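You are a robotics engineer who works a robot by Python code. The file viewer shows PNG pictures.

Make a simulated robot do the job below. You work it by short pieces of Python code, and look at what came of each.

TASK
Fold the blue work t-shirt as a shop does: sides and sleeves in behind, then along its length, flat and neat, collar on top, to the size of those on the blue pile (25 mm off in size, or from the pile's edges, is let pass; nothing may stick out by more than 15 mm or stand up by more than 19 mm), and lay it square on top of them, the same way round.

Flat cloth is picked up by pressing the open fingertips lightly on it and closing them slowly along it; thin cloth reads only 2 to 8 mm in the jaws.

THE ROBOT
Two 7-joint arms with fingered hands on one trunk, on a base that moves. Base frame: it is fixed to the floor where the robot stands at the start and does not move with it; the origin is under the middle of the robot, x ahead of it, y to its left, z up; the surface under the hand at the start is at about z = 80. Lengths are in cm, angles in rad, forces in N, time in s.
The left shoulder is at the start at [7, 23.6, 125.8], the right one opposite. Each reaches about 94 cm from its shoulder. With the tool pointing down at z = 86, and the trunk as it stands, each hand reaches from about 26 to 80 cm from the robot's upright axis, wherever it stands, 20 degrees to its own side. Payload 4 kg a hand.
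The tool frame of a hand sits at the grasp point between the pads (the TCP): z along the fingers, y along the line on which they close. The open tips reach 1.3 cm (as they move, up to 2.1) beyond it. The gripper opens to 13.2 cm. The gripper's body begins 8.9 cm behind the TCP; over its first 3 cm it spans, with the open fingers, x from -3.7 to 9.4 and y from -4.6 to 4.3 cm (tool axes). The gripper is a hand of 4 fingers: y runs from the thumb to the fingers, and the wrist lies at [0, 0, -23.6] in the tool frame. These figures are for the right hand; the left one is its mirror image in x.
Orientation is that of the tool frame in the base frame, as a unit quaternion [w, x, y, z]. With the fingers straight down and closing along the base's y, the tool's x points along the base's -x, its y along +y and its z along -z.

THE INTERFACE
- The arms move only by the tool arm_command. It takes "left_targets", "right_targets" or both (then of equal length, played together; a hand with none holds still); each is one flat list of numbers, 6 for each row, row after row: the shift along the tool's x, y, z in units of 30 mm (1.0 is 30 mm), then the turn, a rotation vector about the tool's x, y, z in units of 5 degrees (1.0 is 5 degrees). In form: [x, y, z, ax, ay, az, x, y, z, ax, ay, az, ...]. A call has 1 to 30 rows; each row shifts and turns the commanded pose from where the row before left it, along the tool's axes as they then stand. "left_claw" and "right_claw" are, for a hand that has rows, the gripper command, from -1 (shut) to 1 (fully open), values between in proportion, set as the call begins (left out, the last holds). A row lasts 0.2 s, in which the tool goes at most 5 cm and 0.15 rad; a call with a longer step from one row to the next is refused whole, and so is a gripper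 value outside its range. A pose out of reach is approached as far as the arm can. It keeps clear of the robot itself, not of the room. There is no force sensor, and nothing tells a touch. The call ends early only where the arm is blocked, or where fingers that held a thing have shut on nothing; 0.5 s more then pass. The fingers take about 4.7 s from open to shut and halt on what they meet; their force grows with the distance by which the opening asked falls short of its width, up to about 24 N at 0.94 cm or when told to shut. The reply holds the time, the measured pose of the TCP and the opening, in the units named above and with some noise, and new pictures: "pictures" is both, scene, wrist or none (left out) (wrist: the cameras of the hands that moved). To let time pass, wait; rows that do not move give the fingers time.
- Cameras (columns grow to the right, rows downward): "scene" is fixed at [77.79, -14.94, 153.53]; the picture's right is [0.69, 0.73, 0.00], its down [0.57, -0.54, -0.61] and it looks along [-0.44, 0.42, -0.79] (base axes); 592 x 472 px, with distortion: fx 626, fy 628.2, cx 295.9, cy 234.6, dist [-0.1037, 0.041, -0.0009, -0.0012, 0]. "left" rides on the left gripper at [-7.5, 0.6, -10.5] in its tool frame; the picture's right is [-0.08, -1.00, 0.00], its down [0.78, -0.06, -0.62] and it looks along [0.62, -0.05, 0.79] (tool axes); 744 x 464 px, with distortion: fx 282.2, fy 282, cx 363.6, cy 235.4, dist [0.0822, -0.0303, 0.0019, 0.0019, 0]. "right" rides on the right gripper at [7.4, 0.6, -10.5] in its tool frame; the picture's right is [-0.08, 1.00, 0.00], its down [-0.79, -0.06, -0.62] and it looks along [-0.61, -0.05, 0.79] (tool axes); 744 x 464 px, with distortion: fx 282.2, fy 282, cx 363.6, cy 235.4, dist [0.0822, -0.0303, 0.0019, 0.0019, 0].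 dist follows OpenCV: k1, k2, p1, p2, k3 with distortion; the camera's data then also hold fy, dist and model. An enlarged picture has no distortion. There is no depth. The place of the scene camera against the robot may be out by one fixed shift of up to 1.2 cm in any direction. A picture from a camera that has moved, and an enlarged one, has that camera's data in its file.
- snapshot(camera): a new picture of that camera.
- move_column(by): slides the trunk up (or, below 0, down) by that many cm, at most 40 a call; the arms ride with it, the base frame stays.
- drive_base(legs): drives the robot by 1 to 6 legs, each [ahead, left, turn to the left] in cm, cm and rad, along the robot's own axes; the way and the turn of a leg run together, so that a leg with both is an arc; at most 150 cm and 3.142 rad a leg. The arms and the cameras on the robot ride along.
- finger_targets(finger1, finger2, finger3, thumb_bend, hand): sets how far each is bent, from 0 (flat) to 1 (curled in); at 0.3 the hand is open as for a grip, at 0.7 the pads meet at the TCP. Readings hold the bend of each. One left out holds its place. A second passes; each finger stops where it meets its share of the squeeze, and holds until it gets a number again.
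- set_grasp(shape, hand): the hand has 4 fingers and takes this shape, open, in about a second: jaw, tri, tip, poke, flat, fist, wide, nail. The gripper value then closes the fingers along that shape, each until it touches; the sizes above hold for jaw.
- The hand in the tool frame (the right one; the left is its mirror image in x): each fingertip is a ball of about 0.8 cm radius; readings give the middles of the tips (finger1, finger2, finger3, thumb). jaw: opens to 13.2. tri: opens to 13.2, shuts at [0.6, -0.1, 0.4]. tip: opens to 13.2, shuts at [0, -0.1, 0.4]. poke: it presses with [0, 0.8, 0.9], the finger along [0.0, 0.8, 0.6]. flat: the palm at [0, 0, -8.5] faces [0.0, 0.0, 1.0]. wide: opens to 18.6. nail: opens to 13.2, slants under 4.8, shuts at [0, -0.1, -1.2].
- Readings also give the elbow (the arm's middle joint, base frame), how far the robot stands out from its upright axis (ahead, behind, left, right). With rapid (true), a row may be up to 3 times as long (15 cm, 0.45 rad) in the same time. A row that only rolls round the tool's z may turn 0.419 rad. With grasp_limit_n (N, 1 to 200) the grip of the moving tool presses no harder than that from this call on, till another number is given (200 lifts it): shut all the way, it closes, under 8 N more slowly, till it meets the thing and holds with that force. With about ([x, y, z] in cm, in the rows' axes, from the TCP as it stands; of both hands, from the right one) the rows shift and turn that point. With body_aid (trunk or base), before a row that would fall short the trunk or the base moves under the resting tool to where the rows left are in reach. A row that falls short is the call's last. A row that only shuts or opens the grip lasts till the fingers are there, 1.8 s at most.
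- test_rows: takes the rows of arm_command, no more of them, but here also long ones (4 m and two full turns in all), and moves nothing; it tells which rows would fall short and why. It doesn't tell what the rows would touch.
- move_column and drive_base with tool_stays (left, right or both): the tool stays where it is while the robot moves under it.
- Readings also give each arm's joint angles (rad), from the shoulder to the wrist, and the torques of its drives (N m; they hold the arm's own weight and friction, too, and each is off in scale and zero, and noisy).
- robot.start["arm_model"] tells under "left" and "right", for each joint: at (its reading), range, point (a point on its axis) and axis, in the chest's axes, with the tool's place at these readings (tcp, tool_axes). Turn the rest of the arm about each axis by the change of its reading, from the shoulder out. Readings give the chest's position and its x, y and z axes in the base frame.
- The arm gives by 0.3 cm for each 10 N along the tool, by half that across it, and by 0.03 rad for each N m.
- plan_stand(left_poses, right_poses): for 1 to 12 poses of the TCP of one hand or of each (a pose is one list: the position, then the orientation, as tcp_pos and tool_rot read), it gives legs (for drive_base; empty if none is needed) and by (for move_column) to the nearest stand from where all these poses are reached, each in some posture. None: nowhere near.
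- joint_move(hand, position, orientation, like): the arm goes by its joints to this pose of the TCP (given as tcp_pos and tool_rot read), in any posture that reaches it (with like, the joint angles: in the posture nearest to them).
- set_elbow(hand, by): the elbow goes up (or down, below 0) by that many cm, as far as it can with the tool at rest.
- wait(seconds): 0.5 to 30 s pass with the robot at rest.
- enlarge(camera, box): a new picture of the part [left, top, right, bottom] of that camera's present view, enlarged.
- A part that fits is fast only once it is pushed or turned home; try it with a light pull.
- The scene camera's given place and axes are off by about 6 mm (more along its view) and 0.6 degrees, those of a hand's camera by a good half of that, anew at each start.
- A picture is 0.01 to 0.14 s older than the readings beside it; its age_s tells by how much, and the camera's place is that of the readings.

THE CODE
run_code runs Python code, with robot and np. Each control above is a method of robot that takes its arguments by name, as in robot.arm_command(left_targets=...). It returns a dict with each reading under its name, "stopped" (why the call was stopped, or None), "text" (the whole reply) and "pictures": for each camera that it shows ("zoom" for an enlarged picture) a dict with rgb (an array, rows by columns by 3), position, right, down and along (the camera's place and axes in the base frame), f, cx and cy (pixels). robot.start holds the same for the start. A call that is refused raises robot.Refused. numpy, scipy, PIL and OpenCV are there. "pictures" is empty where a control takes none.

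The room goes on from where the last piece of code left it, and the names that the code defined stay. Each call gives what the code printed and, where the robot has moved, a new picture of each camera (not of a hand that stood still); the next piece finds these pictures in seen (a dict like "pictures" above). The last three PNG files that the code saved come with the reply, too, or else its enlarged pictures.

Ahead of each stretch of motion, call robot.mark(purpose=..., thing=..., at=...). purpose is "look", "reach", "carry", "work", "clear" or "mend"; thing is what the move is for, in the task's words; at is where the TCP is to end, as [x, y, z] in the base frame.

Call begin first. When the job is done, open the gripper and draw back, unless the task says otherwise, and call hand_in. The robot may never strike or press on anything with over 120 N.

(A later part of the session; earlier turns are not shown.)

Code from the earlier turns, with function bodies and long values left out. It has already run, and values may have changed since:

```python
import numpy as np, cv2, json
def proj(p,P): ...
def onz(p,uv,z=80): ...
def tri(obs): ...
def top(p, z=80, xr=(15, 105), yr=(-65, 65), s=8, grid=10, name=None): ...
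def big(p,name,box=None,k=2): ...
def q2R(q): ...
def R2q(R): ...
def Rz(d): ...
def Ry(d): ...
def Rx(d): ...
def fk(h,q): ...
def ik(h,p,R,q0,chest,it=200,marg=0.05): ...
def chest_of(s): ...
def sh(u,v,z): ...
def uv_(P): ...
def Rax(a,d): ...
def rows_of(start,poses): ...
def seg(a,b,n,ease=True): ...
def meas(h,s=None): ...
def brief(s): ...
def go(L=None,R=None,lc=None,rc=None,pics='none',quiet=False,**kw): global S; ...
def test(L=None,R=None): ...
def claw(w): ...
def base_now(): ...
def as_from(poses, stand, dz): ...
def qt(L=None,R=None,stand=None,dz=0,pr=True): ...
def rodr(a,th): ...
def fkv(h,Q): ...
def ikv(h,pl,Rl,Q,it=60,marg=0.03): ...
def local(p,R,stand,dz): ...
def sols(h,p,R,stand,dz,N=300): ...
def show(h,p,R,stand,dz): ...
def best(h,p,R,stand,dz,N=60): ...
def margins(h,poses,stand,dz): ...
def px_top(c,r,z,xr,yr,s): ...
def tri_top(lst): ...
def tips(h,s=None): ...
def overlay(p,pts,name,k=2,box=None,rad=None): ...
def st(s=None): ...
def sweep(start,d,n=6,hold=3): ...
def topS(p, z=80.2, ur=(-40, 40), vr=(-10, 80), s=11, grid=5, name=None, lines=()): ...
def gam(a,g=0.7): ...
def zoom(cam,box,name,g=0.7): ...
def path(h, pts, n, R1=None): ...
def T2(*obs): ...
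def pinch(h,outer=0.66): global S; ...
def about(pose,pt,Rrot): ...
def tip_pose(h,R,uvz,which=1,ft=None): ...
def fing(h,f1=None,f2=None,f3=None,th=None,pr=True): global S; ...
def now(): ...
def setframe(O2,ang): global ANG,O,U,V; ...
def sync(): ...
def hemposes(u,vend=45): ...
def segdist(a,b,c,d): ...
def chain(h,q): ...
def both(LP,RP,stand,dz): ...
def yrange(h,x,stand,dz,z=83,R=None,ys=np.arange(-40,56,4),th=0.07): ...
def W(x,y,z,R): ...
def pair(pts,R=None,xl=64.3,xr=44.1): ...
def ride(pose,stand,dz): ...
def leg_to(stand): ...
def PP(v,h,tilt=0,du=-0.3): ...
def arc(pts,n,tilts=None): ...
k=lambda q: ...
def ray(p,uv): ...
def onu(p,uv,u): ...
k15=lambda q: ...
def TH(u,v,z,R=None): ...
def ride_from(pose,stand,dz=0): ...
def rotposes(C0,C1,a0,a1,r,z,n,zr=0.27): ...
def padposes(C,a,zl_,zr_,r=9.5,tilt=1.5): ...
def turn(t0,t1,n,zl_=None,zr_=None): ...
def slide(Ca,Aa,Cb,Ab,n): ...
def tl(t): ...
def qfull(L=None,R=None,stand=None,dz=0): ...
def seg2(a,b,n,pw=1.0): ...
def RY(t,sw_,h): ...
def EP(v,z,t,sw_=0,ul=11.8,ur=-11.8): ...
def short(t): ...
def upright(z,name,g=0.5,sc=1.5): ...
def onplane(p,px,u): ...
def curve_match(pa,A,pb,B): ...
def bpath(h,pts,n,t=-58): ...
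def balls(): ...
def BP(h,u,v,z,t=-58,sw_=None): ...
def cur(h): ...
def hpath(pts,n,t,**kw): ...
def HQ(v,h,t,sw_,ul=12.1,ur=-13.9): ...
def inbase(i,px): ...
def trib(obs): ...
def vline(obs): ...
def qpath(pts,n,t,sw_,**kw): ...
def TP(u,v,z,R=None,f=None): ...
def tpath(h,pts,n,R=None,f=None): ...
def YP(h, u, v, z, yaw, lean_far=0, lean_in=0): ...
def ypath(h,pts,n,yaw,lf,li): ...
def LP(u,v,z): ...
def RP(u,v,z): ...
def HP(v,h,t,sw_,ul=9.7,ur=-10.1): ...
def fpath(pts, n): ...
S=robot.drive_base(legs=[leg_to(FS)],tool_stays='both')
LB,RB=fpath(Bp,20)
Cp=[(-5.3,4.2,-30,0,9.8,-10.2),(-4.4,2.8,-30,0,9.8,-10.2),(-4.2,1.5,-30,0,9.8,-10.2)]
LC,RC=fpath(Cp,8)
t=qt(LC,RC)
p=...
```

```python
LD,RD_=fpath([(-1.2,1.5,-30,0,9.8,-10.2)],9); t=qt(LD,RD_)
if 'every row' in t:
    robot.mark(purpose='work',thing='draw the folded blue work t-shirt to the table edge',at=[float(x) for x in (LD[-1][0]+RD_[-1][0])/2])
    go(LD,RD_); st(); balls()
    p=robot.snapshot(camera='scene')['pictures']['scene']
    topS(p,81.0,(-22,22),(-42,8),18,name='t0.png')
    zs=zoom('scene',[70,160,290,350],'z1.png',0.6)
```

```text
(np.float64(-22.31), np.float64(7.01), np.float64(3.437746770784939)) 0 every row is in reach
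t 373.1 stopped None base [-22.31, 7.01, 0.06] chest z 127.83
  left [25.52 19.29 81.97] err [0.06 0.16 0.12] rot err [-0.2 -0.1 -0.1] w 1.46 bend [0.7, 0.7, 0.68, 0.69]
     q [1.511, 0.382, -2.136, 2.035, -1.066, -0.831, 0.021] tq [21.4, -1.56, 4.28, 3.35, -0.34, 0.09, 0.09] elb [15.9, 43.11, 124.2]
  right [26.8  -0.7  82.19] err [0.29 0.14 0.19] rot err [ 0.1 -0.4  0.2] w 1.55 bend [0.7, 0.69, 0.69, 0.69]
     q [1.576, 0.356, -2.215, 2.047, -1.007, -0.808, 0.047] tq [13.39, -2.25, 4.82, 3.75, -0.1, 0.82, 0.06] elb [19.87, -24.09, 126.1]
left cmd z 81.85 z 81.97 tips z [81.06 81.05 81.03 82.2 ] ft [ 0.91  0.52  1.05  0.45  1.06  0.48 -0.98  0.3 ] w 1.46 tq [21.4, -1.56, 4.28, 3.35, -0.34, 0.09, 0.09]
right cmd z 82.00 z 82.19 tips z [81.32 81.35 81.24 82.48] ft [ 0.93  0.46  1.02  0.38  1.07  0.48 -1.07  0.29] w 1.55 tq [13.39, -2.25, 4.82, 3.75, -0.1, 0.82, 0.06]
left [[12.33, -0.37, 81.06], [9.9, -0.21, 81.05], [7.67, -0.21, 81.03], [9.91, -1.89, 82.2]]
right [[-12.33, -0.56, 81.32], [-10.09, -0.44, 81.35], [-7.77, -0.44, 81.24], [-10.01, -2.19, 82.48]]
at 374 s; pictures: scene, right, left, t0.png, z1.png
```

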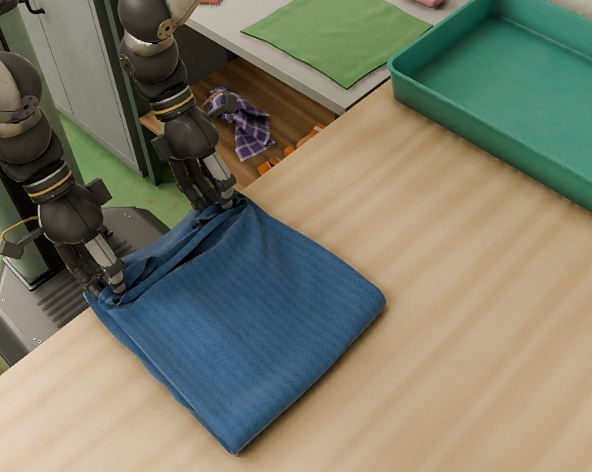

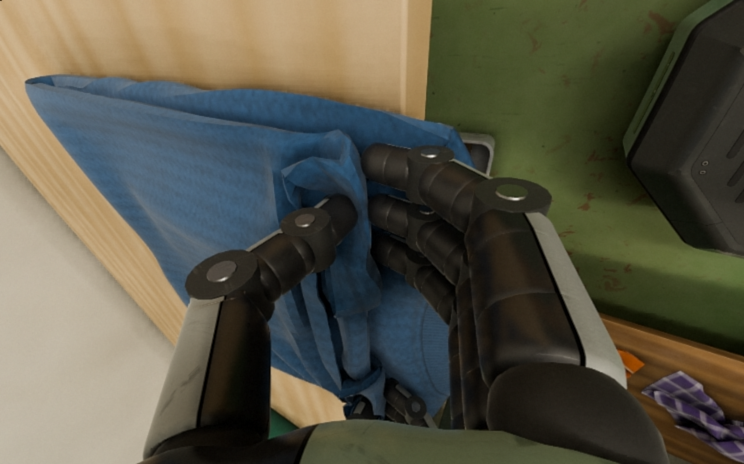

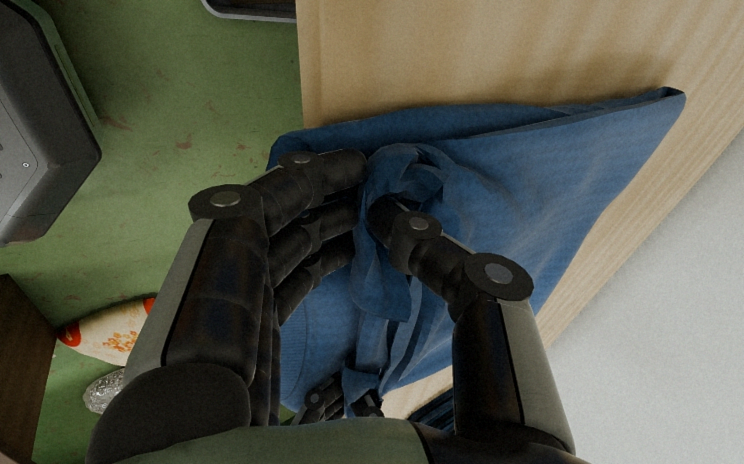

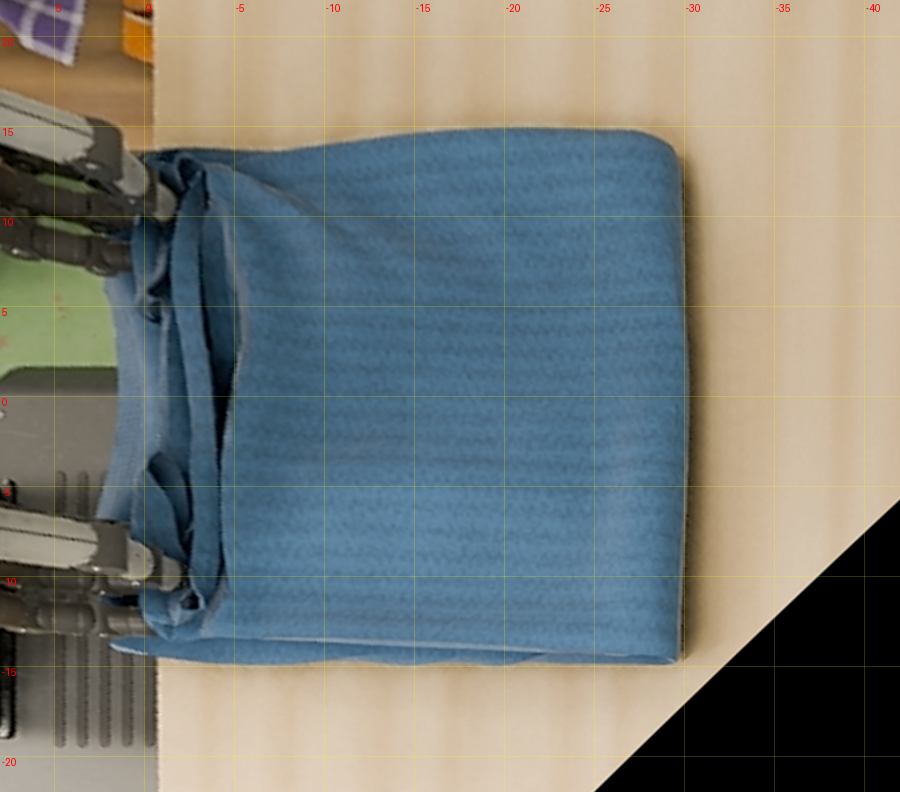

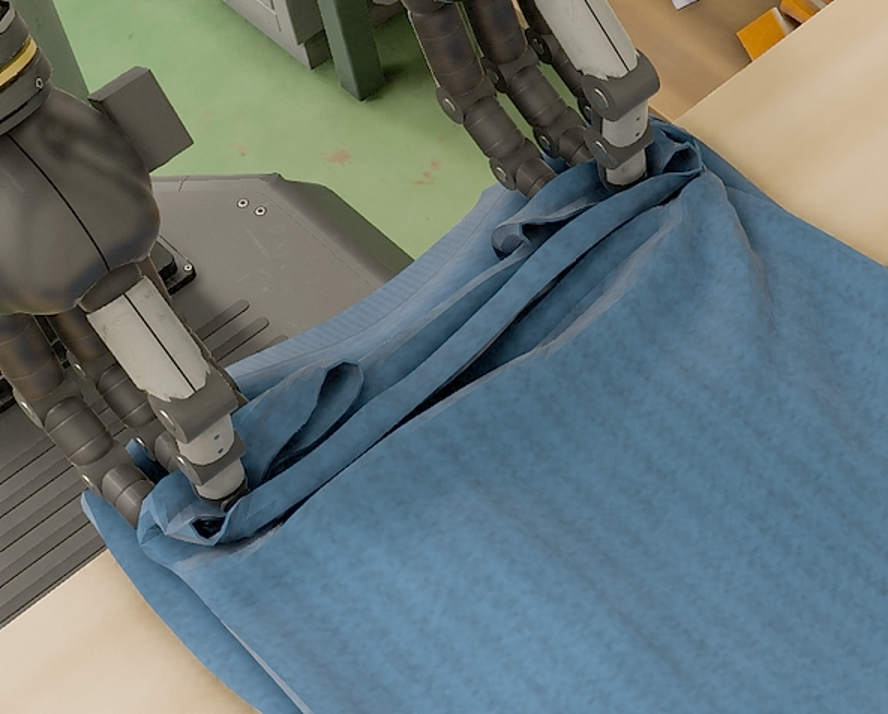

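```python
L1,R1=fpath([(-1.6,3.2,-30,0,9.9,-10.2)],3)
robot.mark(purpose='clear',thing='hem of the blue work t-shirt',at=[float(x) for x in sh(0,8,85)])
go(L1,R1,quiet=True)
# open; thumb keeps moving forward, a little above the packet
L2=[];R2=[]
prof=[(-1.6,3.2),(-1.4,3.2),(-0.9,3.25),(-0.1,3.3),(0.9,3.4),(2.0,3.5),(3.2,3.6),(4.4,3.7),(5.6,3.8),(6.6,3.9),(7.4,4.0),(7.9,4.05)]
for v,h in prof:
    a,b=HP(v,h,-30,0,10.0,-10.3); L2.append(a); R2.append(b)
t=qt(L2,R2)
if 'every row' in t:
    go(L2,R2,lc=claw(7),rc=claw(7)); balls()
    p=robot.snapshot(camera='scene')['pictures']['scene']
    topS(p,81.0,(-22,22),(-36,14),18,name='t0.png')
    zs=zoom('scene',[60,150,290,350],'z1.png',0.6)
```

```text
(np.float64(-22.31), np.float64(7.01), np.float64(3.437746770784939)) 0 every row is in reach
t 377.9 stopped None base [-22.3, 7.01, 0.06] chest z 127.9
  left [16.31 18.98 84.38] err [-0.05  0.13 -0.02] rot err [-0.4  0.1 -0.1] w 6.89 bend [0.49, 0.49, 0.49, 0.49]
     q [1.593, 0.152, -2.262, 2.299, -1.34, -0.874, 0.649] tq [21.61, -1.22, 4.07, 3.73, -0.92, -0.19, 0.0] elb [18.0, 35.6, 126.71]
  right [17.49 -1.33 84.44] err [ 0.07  0.09 -0.11] rot err [-0.   0.   0.2] w 6.93 bend [0.49, 0.49, 0.49, 0.49]
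     q [1.614, 0.15, -2.285, 2.306, -1.316, -0.873, 0.648] tq [16.18, -2.07, 5.75, 3.47, -0.5, -0.38, 0.06] elb [20.78, -17.19, 127.38]
left [[12.39, 11.77, 81.71], [10.15, 11.85, 81.79], [7.73, 11.81, 81.79], [10.12, 4.35, 86.17]]
right [[-12.55, 11.69, 81.83], [-10.29, 11.77, 81.86], [-7.96, 11.67, 81.91], [-10.21, 4.18, 86.26]]
at 378 s; pictures: scene, right, left, t0.png, z1.png
```

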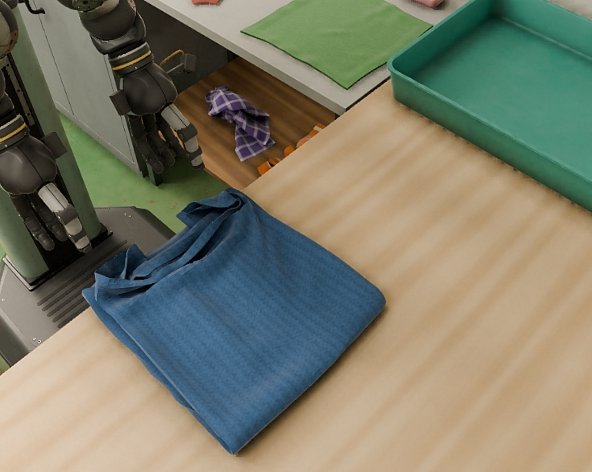

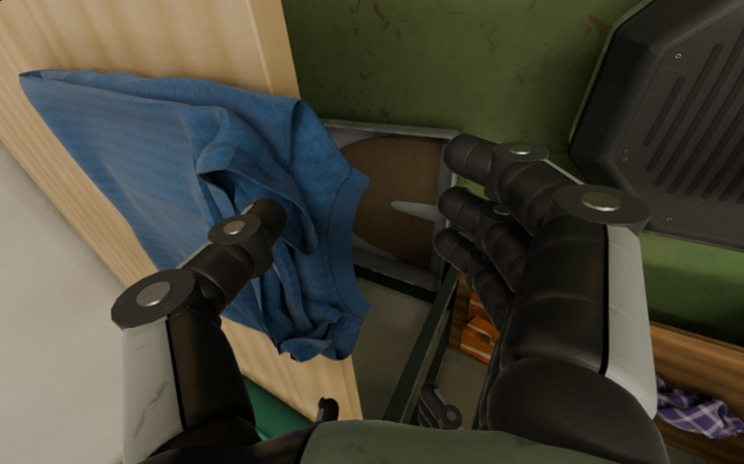

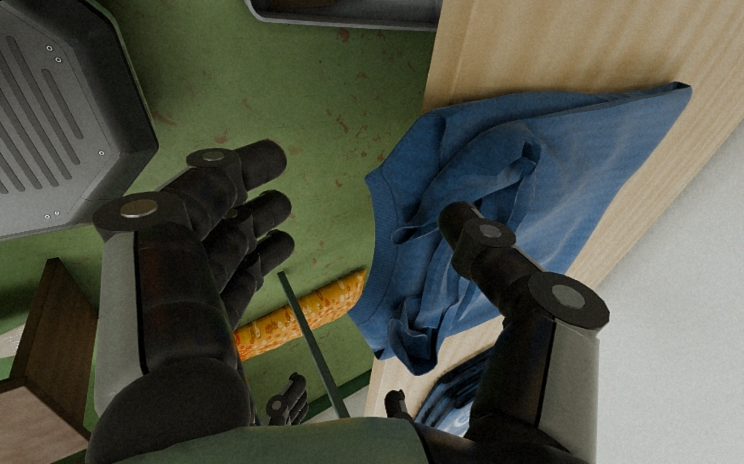

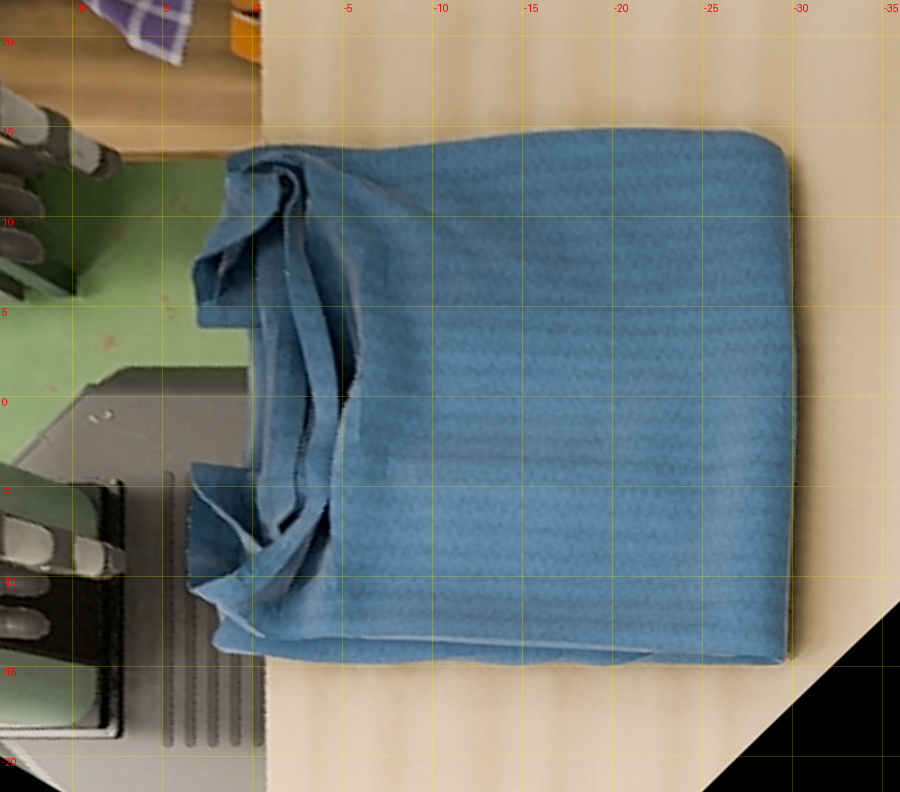

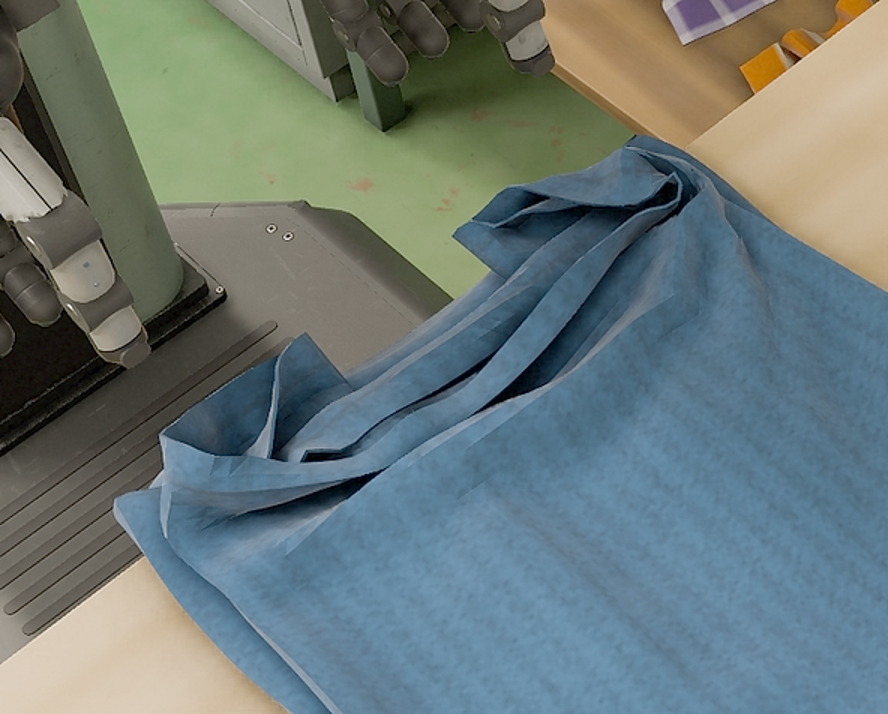

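```python
zs=zoom('scene',[150,170,280,275],'z1.png',0.6); zl=zoom('left',[360,90,600,260],'z2.png',0.5); zr=zoom('right',[240,280,380,380],'z3.png',0.5)
```

```text
at 378 s; pictures: z1.png, z2.png, z3.png
```

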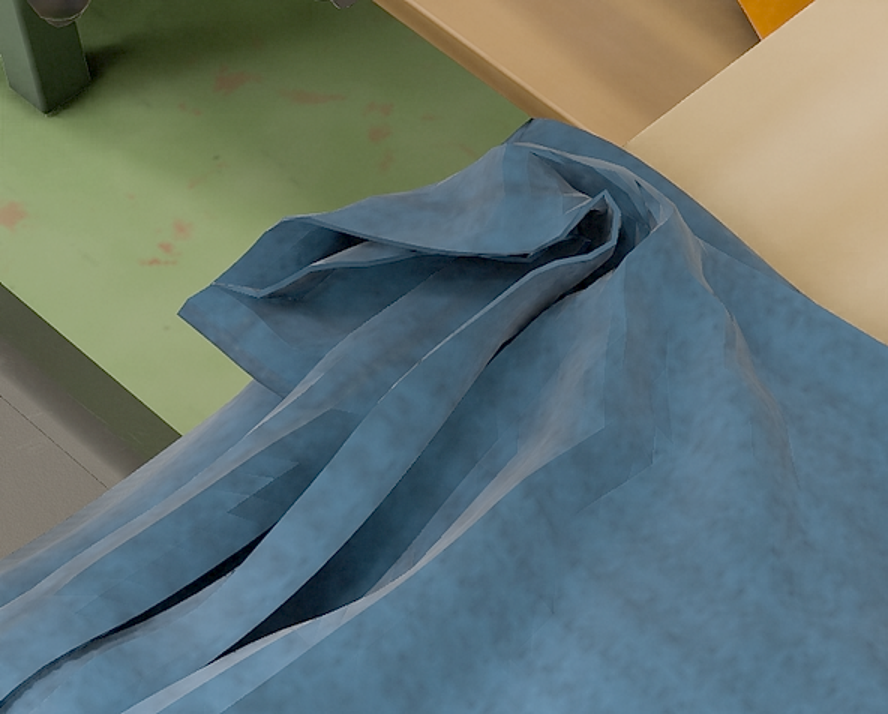

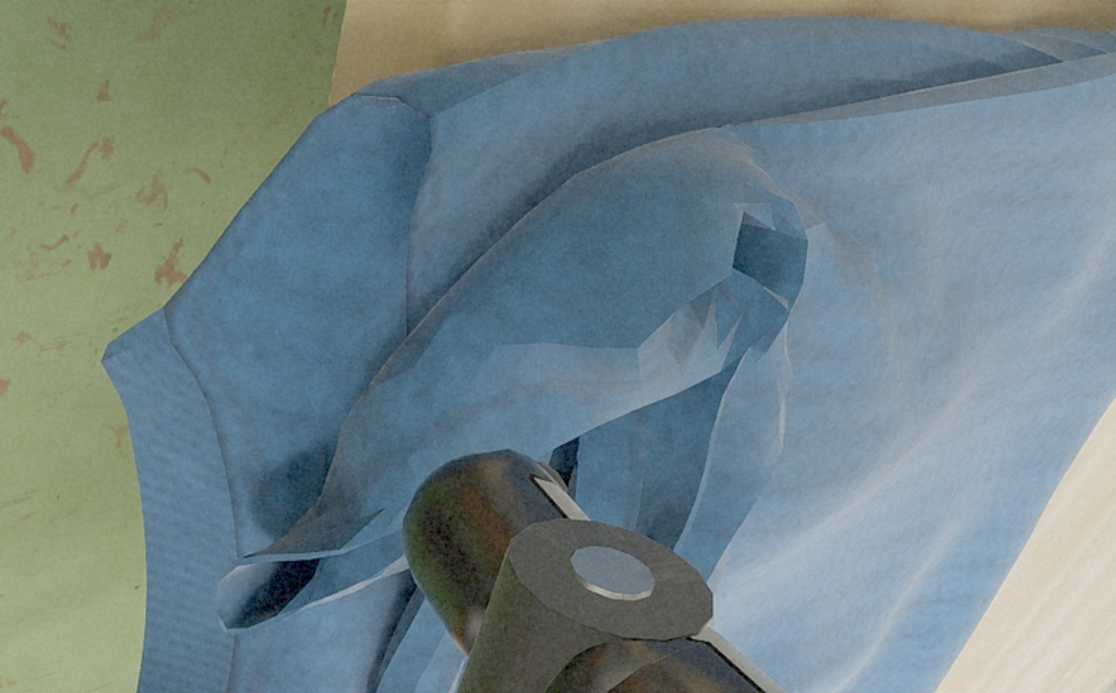

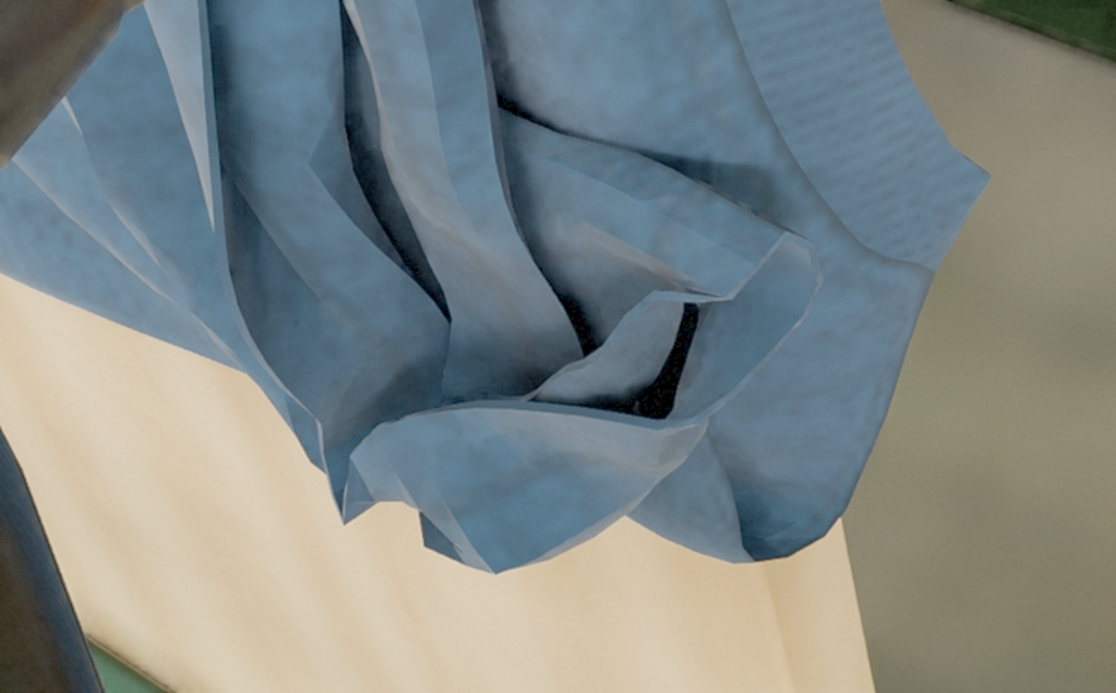

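```python
zs2=zoom('scene',[75,225,195,320],'z1.png',0.6); zr2=zoom('right',[160,85,400,270],'z2.png',0.5); zl2=zoom('left',[350,240,520,385],'z3.png',0.5)
```

```text
at 378 s; pictures: z1.png, z2.png, z3.png
```

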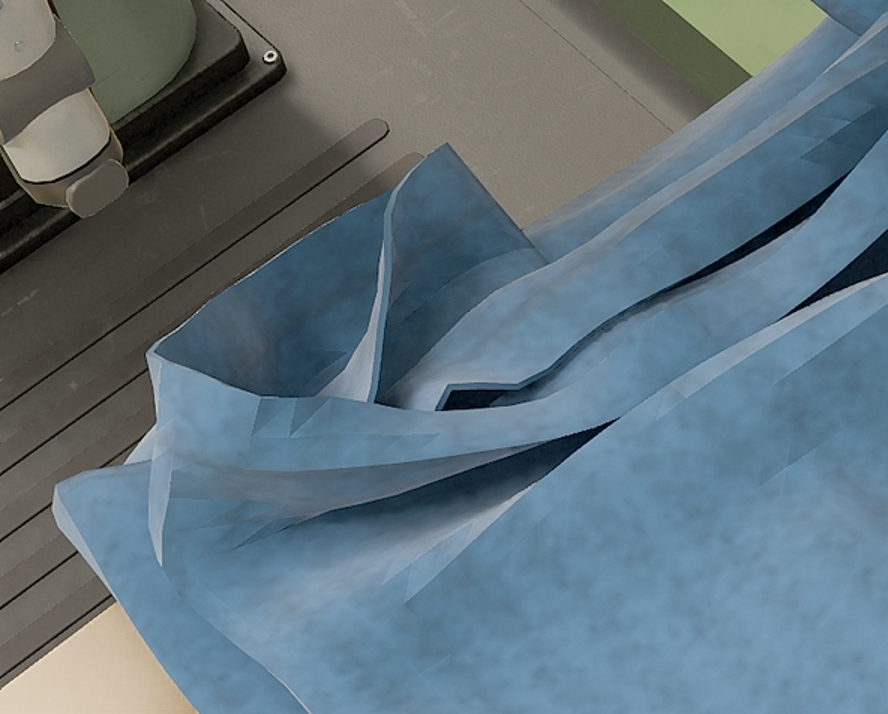

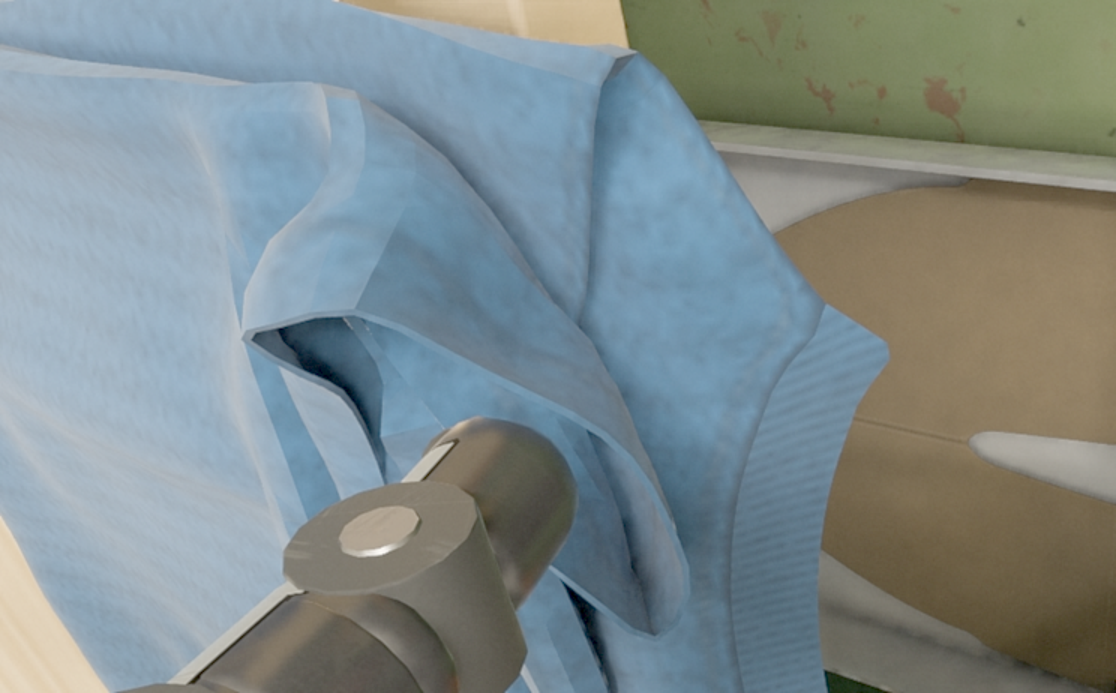

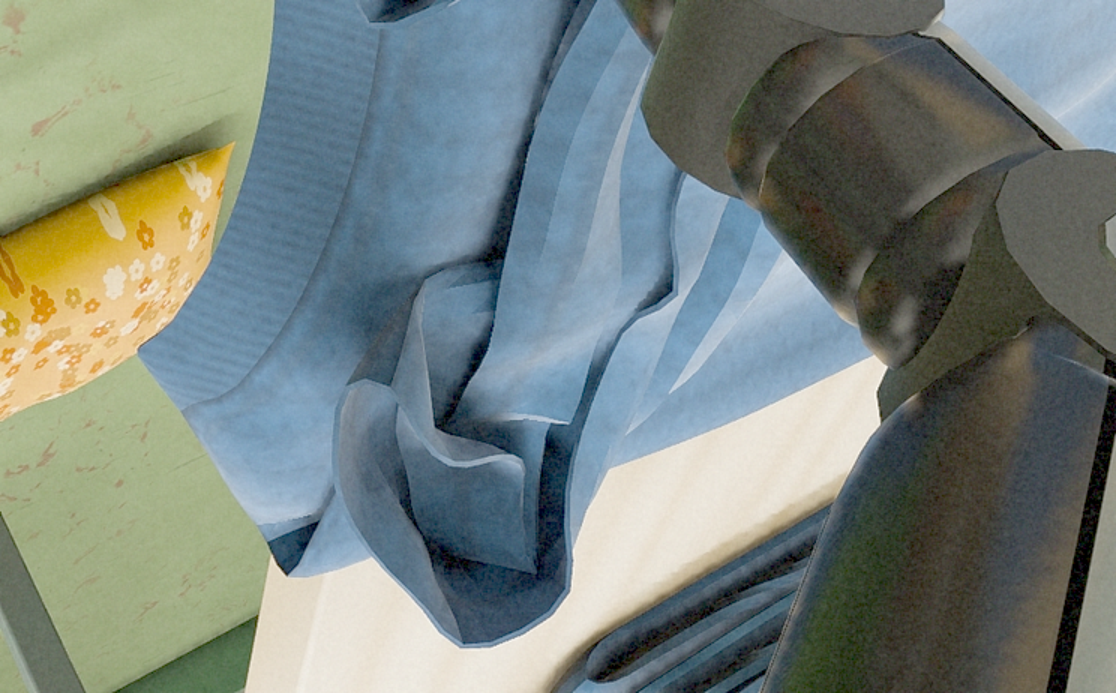

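```python
print('R corner',T2((zs2,(150,352)),(zr2,(243,337)),(zl2,(465,645))))
print('R corner b',T2((zs2,(150,352)),(zr2,(355,312)),(zl2,(465,645))))
print('R corner c',T2((zr2,(243,337)),(zl2,(565,605))))
print('R flap end',T2((zs2,(447,143)),(zr2,(660,635)),(zl2,(365,382))))
print('R shoulder corner',T2((zs2,(55,490)),(zr2,(632,52)),(zl2,(288,575))))
print('R collar tip',T2((zr2,(888,352)),(zl2,(140,348))))
print('R collar base',T2((zr2,(825,305)),(zl2,(185,408))))
print('L corner',T2((zs,(607,193)),(zl,(745,213)),(zr,(345,522))))
print('L corner',T2((zs,(607,193)),(zl,(808,235)),(zr,(345,522))))
print('L flap end',T2((zs,(178,313)),(zl,(222,625)),(zr,(785,232))))
print('L flap top',T2((zs,(287,217)),(zl,(243,557)),(zr,(700,420))))
print('L knee',T2((zs,(510,143)),(zl,(720,128)),(zr,(497,572))))
print('L shoulder corner',T2((zs,(530,120)),(zl,(357,95)),(zr,(760,560))))
print('L collar tip',T2((zl,(103,358)),(zr,(990,177))))
print('L collar base',T2((zl,(163,310)),(zr,(935,270))))
print('front hem (scene curve vs right cam)'); curve_match(zs,[(560,258),(480,310),(400,380),(320,470),(250,560),(130,640)],zr,[(345,522),(320,425),(260,360),(225,280),(212,150),(208,0)])
print('back roll'); curve_match(zs,[(440,270),(340,350),(250,425),(100,540)],zr,[(450,320),(420,230),(380,100),(345,0)])
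print('front hem R'); curve_match(zs2,[(260,398),(400,408),(520,400),(640,330),(780,240)],zl2,[(565,605),(570,480),(600,380),(635,315),(675,285),(680,180)])
```

```text
R corner (array([-11.65,  -0.03,  85.24]), array([0.15, 0.89, 0.92]))
R corner b (array([-11.55,   0.36,  84.64]), array([0.2 , 0.18, 0.26]))
R corner c (array([-11.01,  -2.07,  85.02]), array([0.17, 0.17]))
R flap end (array([-4.06,  2.26, 82.1 ]), array([0.14, 0.36, 0.35]))
R shoulder corner (array([-13.87,   2.21,  80.39]), array([0.25, 0.26, 0.24]))
R collar tip (array([-7.93,  4.3 , 76.77]), array([0.09, 0.09]))
R collar base (array([-9.27,  3.64, 77.82]), array([0.08, 0.08]))
L corner (array([11.5 , -3.72, 83.79]), array([0.45, 0.86, 0.85]))
L corner (array([11.38, -3.94, 84.18]), array([0.5 , 0.56, 0.4 ]))
L flap end (array([ 4.  ,  2.93, 80.71]), array([0.15, 0.22, 0.22]))
L flap top (array([ 6.6 ,  2.73, 81.92]), array([0.31, 1.01, 0.86]))
L knee (array([12.07, -1.33, 83.54]), array([1.41, 1.41, 0.6 ]))
L shoulder corner (array([13.22,  1.65, 80.71]), array([0.03, 0.65, 0.66]))
L collar tip (array([ 7.58,  3.33, 76.42]), array([0.12, 0.12]))
L collar base (array([ 8.93,  2.85, 77.49]), array([0.13, 0.13]))
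front hem (scene curve vs right cam)
    (560, 258) [ 9.05 -4.23 84.15] [0. 0.] 28
    (480, 310) [ 6.75 -4.29 84.49] [0.01 0.01] 61
    (400, 380) [ 4.44 -4.33 84.26] [0. 0.] 98
    (320, 470) [ 2.07 -4.38 83.46] [0. 0.] 132
    (250, 560) [ 0.23 -4.33 82.87] [0.47 0.47] 149
    (130, 640) [-1.9  -3.43 83.08] [1.51 1.51] 149
back roll
    (440, 270) [ 7.28 -2.16 82.91] [0.43 0.43] 0
    (340, 350) [ 4.72 -1.87 82.91] [0.01 0.01] 22
    (250, 425) [ 2.13 -1.93 82.76] [0. 0.] 55
    (100, 540) [-1.37 -1.48 82.82] [0.68 0.68] 89
front hem R
    (260, 398) [-10.82  -1.89  84.92] [0. 0.] 0
    (400, 408) [-8.8  -2.82 83.35] [0. 0.] 31
    (520, 400) [-6.92 -3.76 82.55] [0.01 0.01] 59
    (640, 330) [-4.4  -4.23 82.68] [0. 0.] 102
    (780, 240) [-1.09 -4.2  82.24] [0.06 0.06] 149
at 378 s; pictures: none, as the robot has not moved
```

```python
print('L hem via left cam'); curve_match(zs,[(615,225),(600,252),(560,258),(480,310),(400,380)],zl,[(808,235),(790,315),(740,365),(715,430),(690,530),(660,600)])
print('L ridge via left cam'); curve_match(zs,[(665,215),(640,245),(612,290),(590,350),(550,420),(500,490),(440,540)],zl,[(820,225),(800,300),(788,345),(783,450),(750,510),(710,580),(680,640)])
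print('L ridge via right cam'); curve_match(zs,[(665,215),(640,245),(612,290),(590,350),(550,420),(500,490),(440,540),(360,600)],zr,[(330,470),(250,375),(190,310),(120,230),(65,100),(30,0)])
print('L ridge2 via right cam'); curve_match(zs,[(590,350),(550,420),(500,490),(440,540),(360,600),(280,635)],zr,[(215,230),(185,130),(150,0)])
print('L flap-front hem'); curve_match(zs,[(590,205),(560,240),(500,255),(420,248),(360,235),(300,218)],zl,[(790,315),(730,368),(640,405),(560,440),(400,535),(245,557)])
print('L flap-back hem'); curve_match(zs,[(575,235),(530,260),(420,258),(310,268),(260,295)],zr,[(530,400),(590,355),(650,295),(735,298),(785,235)])
print('R ridge'); curve_match(zs2,[(410,590),(480,525),(540,480),(620,420),(700,370),(790,315)],zl2,[(610,465),(640,425),(690,385),(740,310),(785,250)])
print('R ridge via right'); curve_match(zs2,[(250,610),(330,590),(410,590),(480,525),(540,480)],zr2,[(195,130),(215,200),(232,300),(235,410),(280,530)])
print('R inner'); curve_match(zs2,[(375,400),(382,300),(390,200)],zl2,[(535,570),(522,460),(455,462),(405,420),(390,385)])
for h in ['left','right']: 
    p=robot.snapshot(camera=h)['pictures'][h]; print(h,uv_(p['position']),p['position'][2])
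```

```text
L hem via left cam
    (615, 225) [10.57 -4.32 84.01] [0. 0.] 29
    (600, 252) [ 9.98 -4.46 83.74] [0. 0.] 45
    (560, 258) [ 9.22 -4.   83.81] [0. 0.] 71
    (480, 310) [ 6.91 -4.05 84.14] [0.01 0.01] 115
    (400, 380) [ 4.68 -4.31 84.07] [0.2 0.2] 149
L ridge via left cam
    (665, 215) [11.69 -4.67 83.68] [0. 0.] 4
    (640, 245) [10.7  -4.93 83.74] [0. 0.] 27
    (612, 290) [ 9.41 -5.43 83.77] [0. 0.] 65
    (590, 350) [ 7.92 -6.34 83.84] [0.01 0.01] 84
    (550, 420) [ 6.16 -6.98 83.65] [0. 0.] 114
    (500, 490) [ 4.32 -7.42 83.39] [0. 0.] 142
    (440, 540) [ 2.62 -7.46 83.36] [0. 0.] 172
L ridge via right cam
    (665, 215) [11.39 -5.01 83.98] [0.15 0.15] 0
    (640, 245) [10.57 -5.09 83.98] [0. 0.] 6
    (612, 290) [ 9.26 -5.62 84.03] [0.01 0.01] 24
    (590, 350) [ 7.82 -6.47 84.05] [0. 0.] 56
    (550, 420) [ 5.95 -7.26 84.1 ] [0.01 0.01] 91
    (500, 490) [ 4.15 -7.66 83.8 ] [0.01 0.01] 114
    (440, 540) [ 2.5  -7.64 83.65] [0. 0.] 138
    (360, 600) [ 0.85 -7.2  83.6 ] [0.49 0.49] 149
L ridge2 via right cam
    (590, 350) [ 7.56 -6.58 83.39] [0.62 0.62] 0
    (550, 420) [ 6.43 -6.62 83.08] [0. 0.] 6
    (500, 490) [ 4.66 -6.95 82.66] [0.02 0.02] 35
    (440, 540) [ 3.   -6.9  82.46] [0. 0.] 54
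    (360, 600) [ 1.41 -6.39 82.47] [0.61 0.61] 59
    (280, 635) [ 0.07 -5.63 82.71] [1.11 1.11] 59
L flap-front hem
    (590, 205) [10.49 -3.64 84.2 ] [0. 0.] 9
    (560, 240) [ 9.6  -3.59 83.75] [0. 0.] 33
    (500, 255) [ 8.76 -2.52 83.11] [0.01 0.01] 65
    (420, 248) [ 7.89 -0.8  82.68] [0.02 0.02] 98
    (360, 235) [ 7.3   0.51 82.56] [0. 0.] 111
    (300, 218) [ 6.87  2.08 82.24] [0. 0.] 129
L flap-back hem
    (575, 235) [10.82 -2.53 81.75] [0.18 0.18] 0
    (530, 260) [ 9.91 -2.02 81.55] [0. 0.] 11
    (420, 258) [ 7.84 -0.83 82.41] [0. 0.] 11
    (310, 268) [ 5.87  0.48 82.7 ] [0. 0.] 28
    (260, 295) [ 4.93  1.19 82.02] [0. 0.] 58
R ridge
    (410, 590) [-10.91  -5.65  82.62] [0. 0.] 9
    (480, 525) [-9.24 -5.64 82.88] [0. 0.] 33
    (540, 480) [-7.96 -5.86 83.2 ] [0. 0.] 52
    (620, 420) [-6.16 -6.03 83.4 ] [0.01 0.01] 74
    (700, 370) [-4.46 -6.28 83.48] [0. 0.] 96
    (790, 315) [-2.68 -6.49 83.63] [0.19 0.19] 119
R ridge via right
    (250, 610) [-13.32  -4.38  83.34] [0.01 0.01] 0
    (330, 590) [-12.04  -4.99  83.2 ] [0. 0.] 31
    (410, 590) [-10.98  -5.88  82.97] [0.01 0.01] 45
    (480, 525) [-9.39 -6.02 83.46] [0.01 0.01] 71
    (540, 480) [-8.14 -6.29 83.85] [0.01 0.01] 88
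R inner
    (375, 400) [-8.75 -1.65 82.35] [0. 0.] 39
    (382, 300) [-7.32 -0.05 82.58] [0. 0.] 56
    (390, 200) [-6.41  0.17 84.71] [0. 0.] 11
left [17.6  14.02] 93.09
right [-17.7   13.89] 93.14
at 378 s; pictures: none, as the robot has not moved
```

```python
Rt=RY(-6,0,'left')
def thumb_pose(h,u,v,z,R):
    f=np.array(S[h+'_fingertips'][3]); f[0]=0; return (sh(u,v,z)-R@f,R)
robot.mark(purpose='mend',thing='hem of the blue work t-shirt that stayed turned up',at=[float(x) for x in sh(-1,-1,84)])
fing('left',0.42,0.69,0.42,0.60); fing('right',0.42,0.69,0.42,0.45)
hl=thumb_pose('left',8.3,-5.45,86.0,Rt); hr=thumb_pose('right',-10.4,-3.8,86.7,Rt)
L=path('left',[(9.3,3.5,87.0),tuple(np.r_[uv_(hl[0]),hl[0][2]])],10,Rt); R=path('right',[(-10.3,5,87.2),tuple(np.r_[uv_(hr[0]),hr[0][2]])],10,Rt)
for h,Q in [('left',L),('right',R)]:
    f=np.array(S[h+'_fingertips'])
    print([np.round(np.r_[uv_(p+R_@f[3])[1],(p+R_@f[3])[2],uv_(p+R_@f[1])[1],(p+R_@f[1])[2]],1).tolist() for p,R_ in Q])
t=qt(L,R)
if 'every row' in t:
    go(L,R); balls()
    zl3=zoom('left',[330,100,530,300],'z1.png',0.55); zr3=zoom('right',[200,100,420,300],'z2.png',0.55); zr4=zoom('right',[260,330,420,430],'z3.png',0.55)
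```

```text
left t 379.1 [0.42, 0.66, 0.42, 0.6] [[-2.29, 5.44, 0.49], [-0.06, 1.49, 0.58], [2.3, 5.44, 0.53], [-0.01, -2.55, 0.43]] None
right t 380.3 [0.42, 0.66, 0.42, 0.46] [[2.31, 5.39, 0.51], [0.03, 1.44, 0.61], [-2.38, 5.43, 0.59], [-0.1, -5.18, 0.43]] None
[[5.2, 85.7, 8.1, 83.9], [4.3, 86.2, 7.3, 84.6], [3.1, 86.8, 6.2, 85.3], [1.9, 87.3, 5.0, 85.9], [0.5, 87.5, 3.7, 86.2], [-1.0, 87.4, 2.3, 86.3], [-2.4, 87.1, 1.0, 86.2], [-3.6, 86.7, -0.2, 85.9], [-4.7, 86.3, -1.3, 85.7], [-5.5, 86.0, -2.0, 85.5]]
[[3.2, 87.1, 8.9, 83.8], [2.6, 87.5, 8.4, 84.4], [1.9, 87.9, 7.9, 85.0], [1.1, 88.2, 7.2, 85.6], [0.2, 88.3, 6.4, 86.1], [-0.8, 88.2, 5.6, 86.3], [-1.7, 87.9, 4.7, 86.3], [-2.6, 87.4, 3.9, 86.1], [-3.3, 87.0, 3.3, 86.0], [-3.8, 86.7, 2.8, 85.8]]
(np.float64(-22.3), np.float64(7.01), np.float64(3.437746770784939)) 0 every row is in reach
t 382.8 stopped None base [-22.3, 7.01, 0.06] chest z 127.82
  left [27.56 17.78 86.12] err [-0.02  0.04 -0.04] rot err [0.  0.  0.1] w 6.88 bend [0.42, 0.69, 0.42, 0.6]
     q [1.686, 0.342, -2.065, 1.796, -1.087, -0.099, -0.141] tq [27.19, -1.03, 6.18, 0.11, -0.04, -0.13, 0.05] elb [16.5, 41.7, 130.29]
  right [24.35 -1.16 86.56] err [ 0.05 -0.   -0.03] rot err [ 0.2  0.  -0.2] w 9.2 bend [0.42, 0.69, 0.42, 0.46]
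     q [1.723, 0.424, -2.1, 1.984, -1.079, -0.161, -0.058] tq [18.33, -1.93, 8.11, 1.53, -0.04, -0.23, 0.07] elb [19.21, -26.19, 131.29]
left [[10.62, 2.51, 85.06], [8.32, -2.01, 85.44], [6.03, 2.5, 85.02], [8.36, -5.43, 85.96]]
right [[-12.72, 6.69, 85.49], [-10.44, 2.21, 86.01], [-8.0, 6.68, 85.41], [-10.33, -3.85, 86.67]]
at 383 s; pictures: scene, right, left, z1.png, z2.png, z3.png
```

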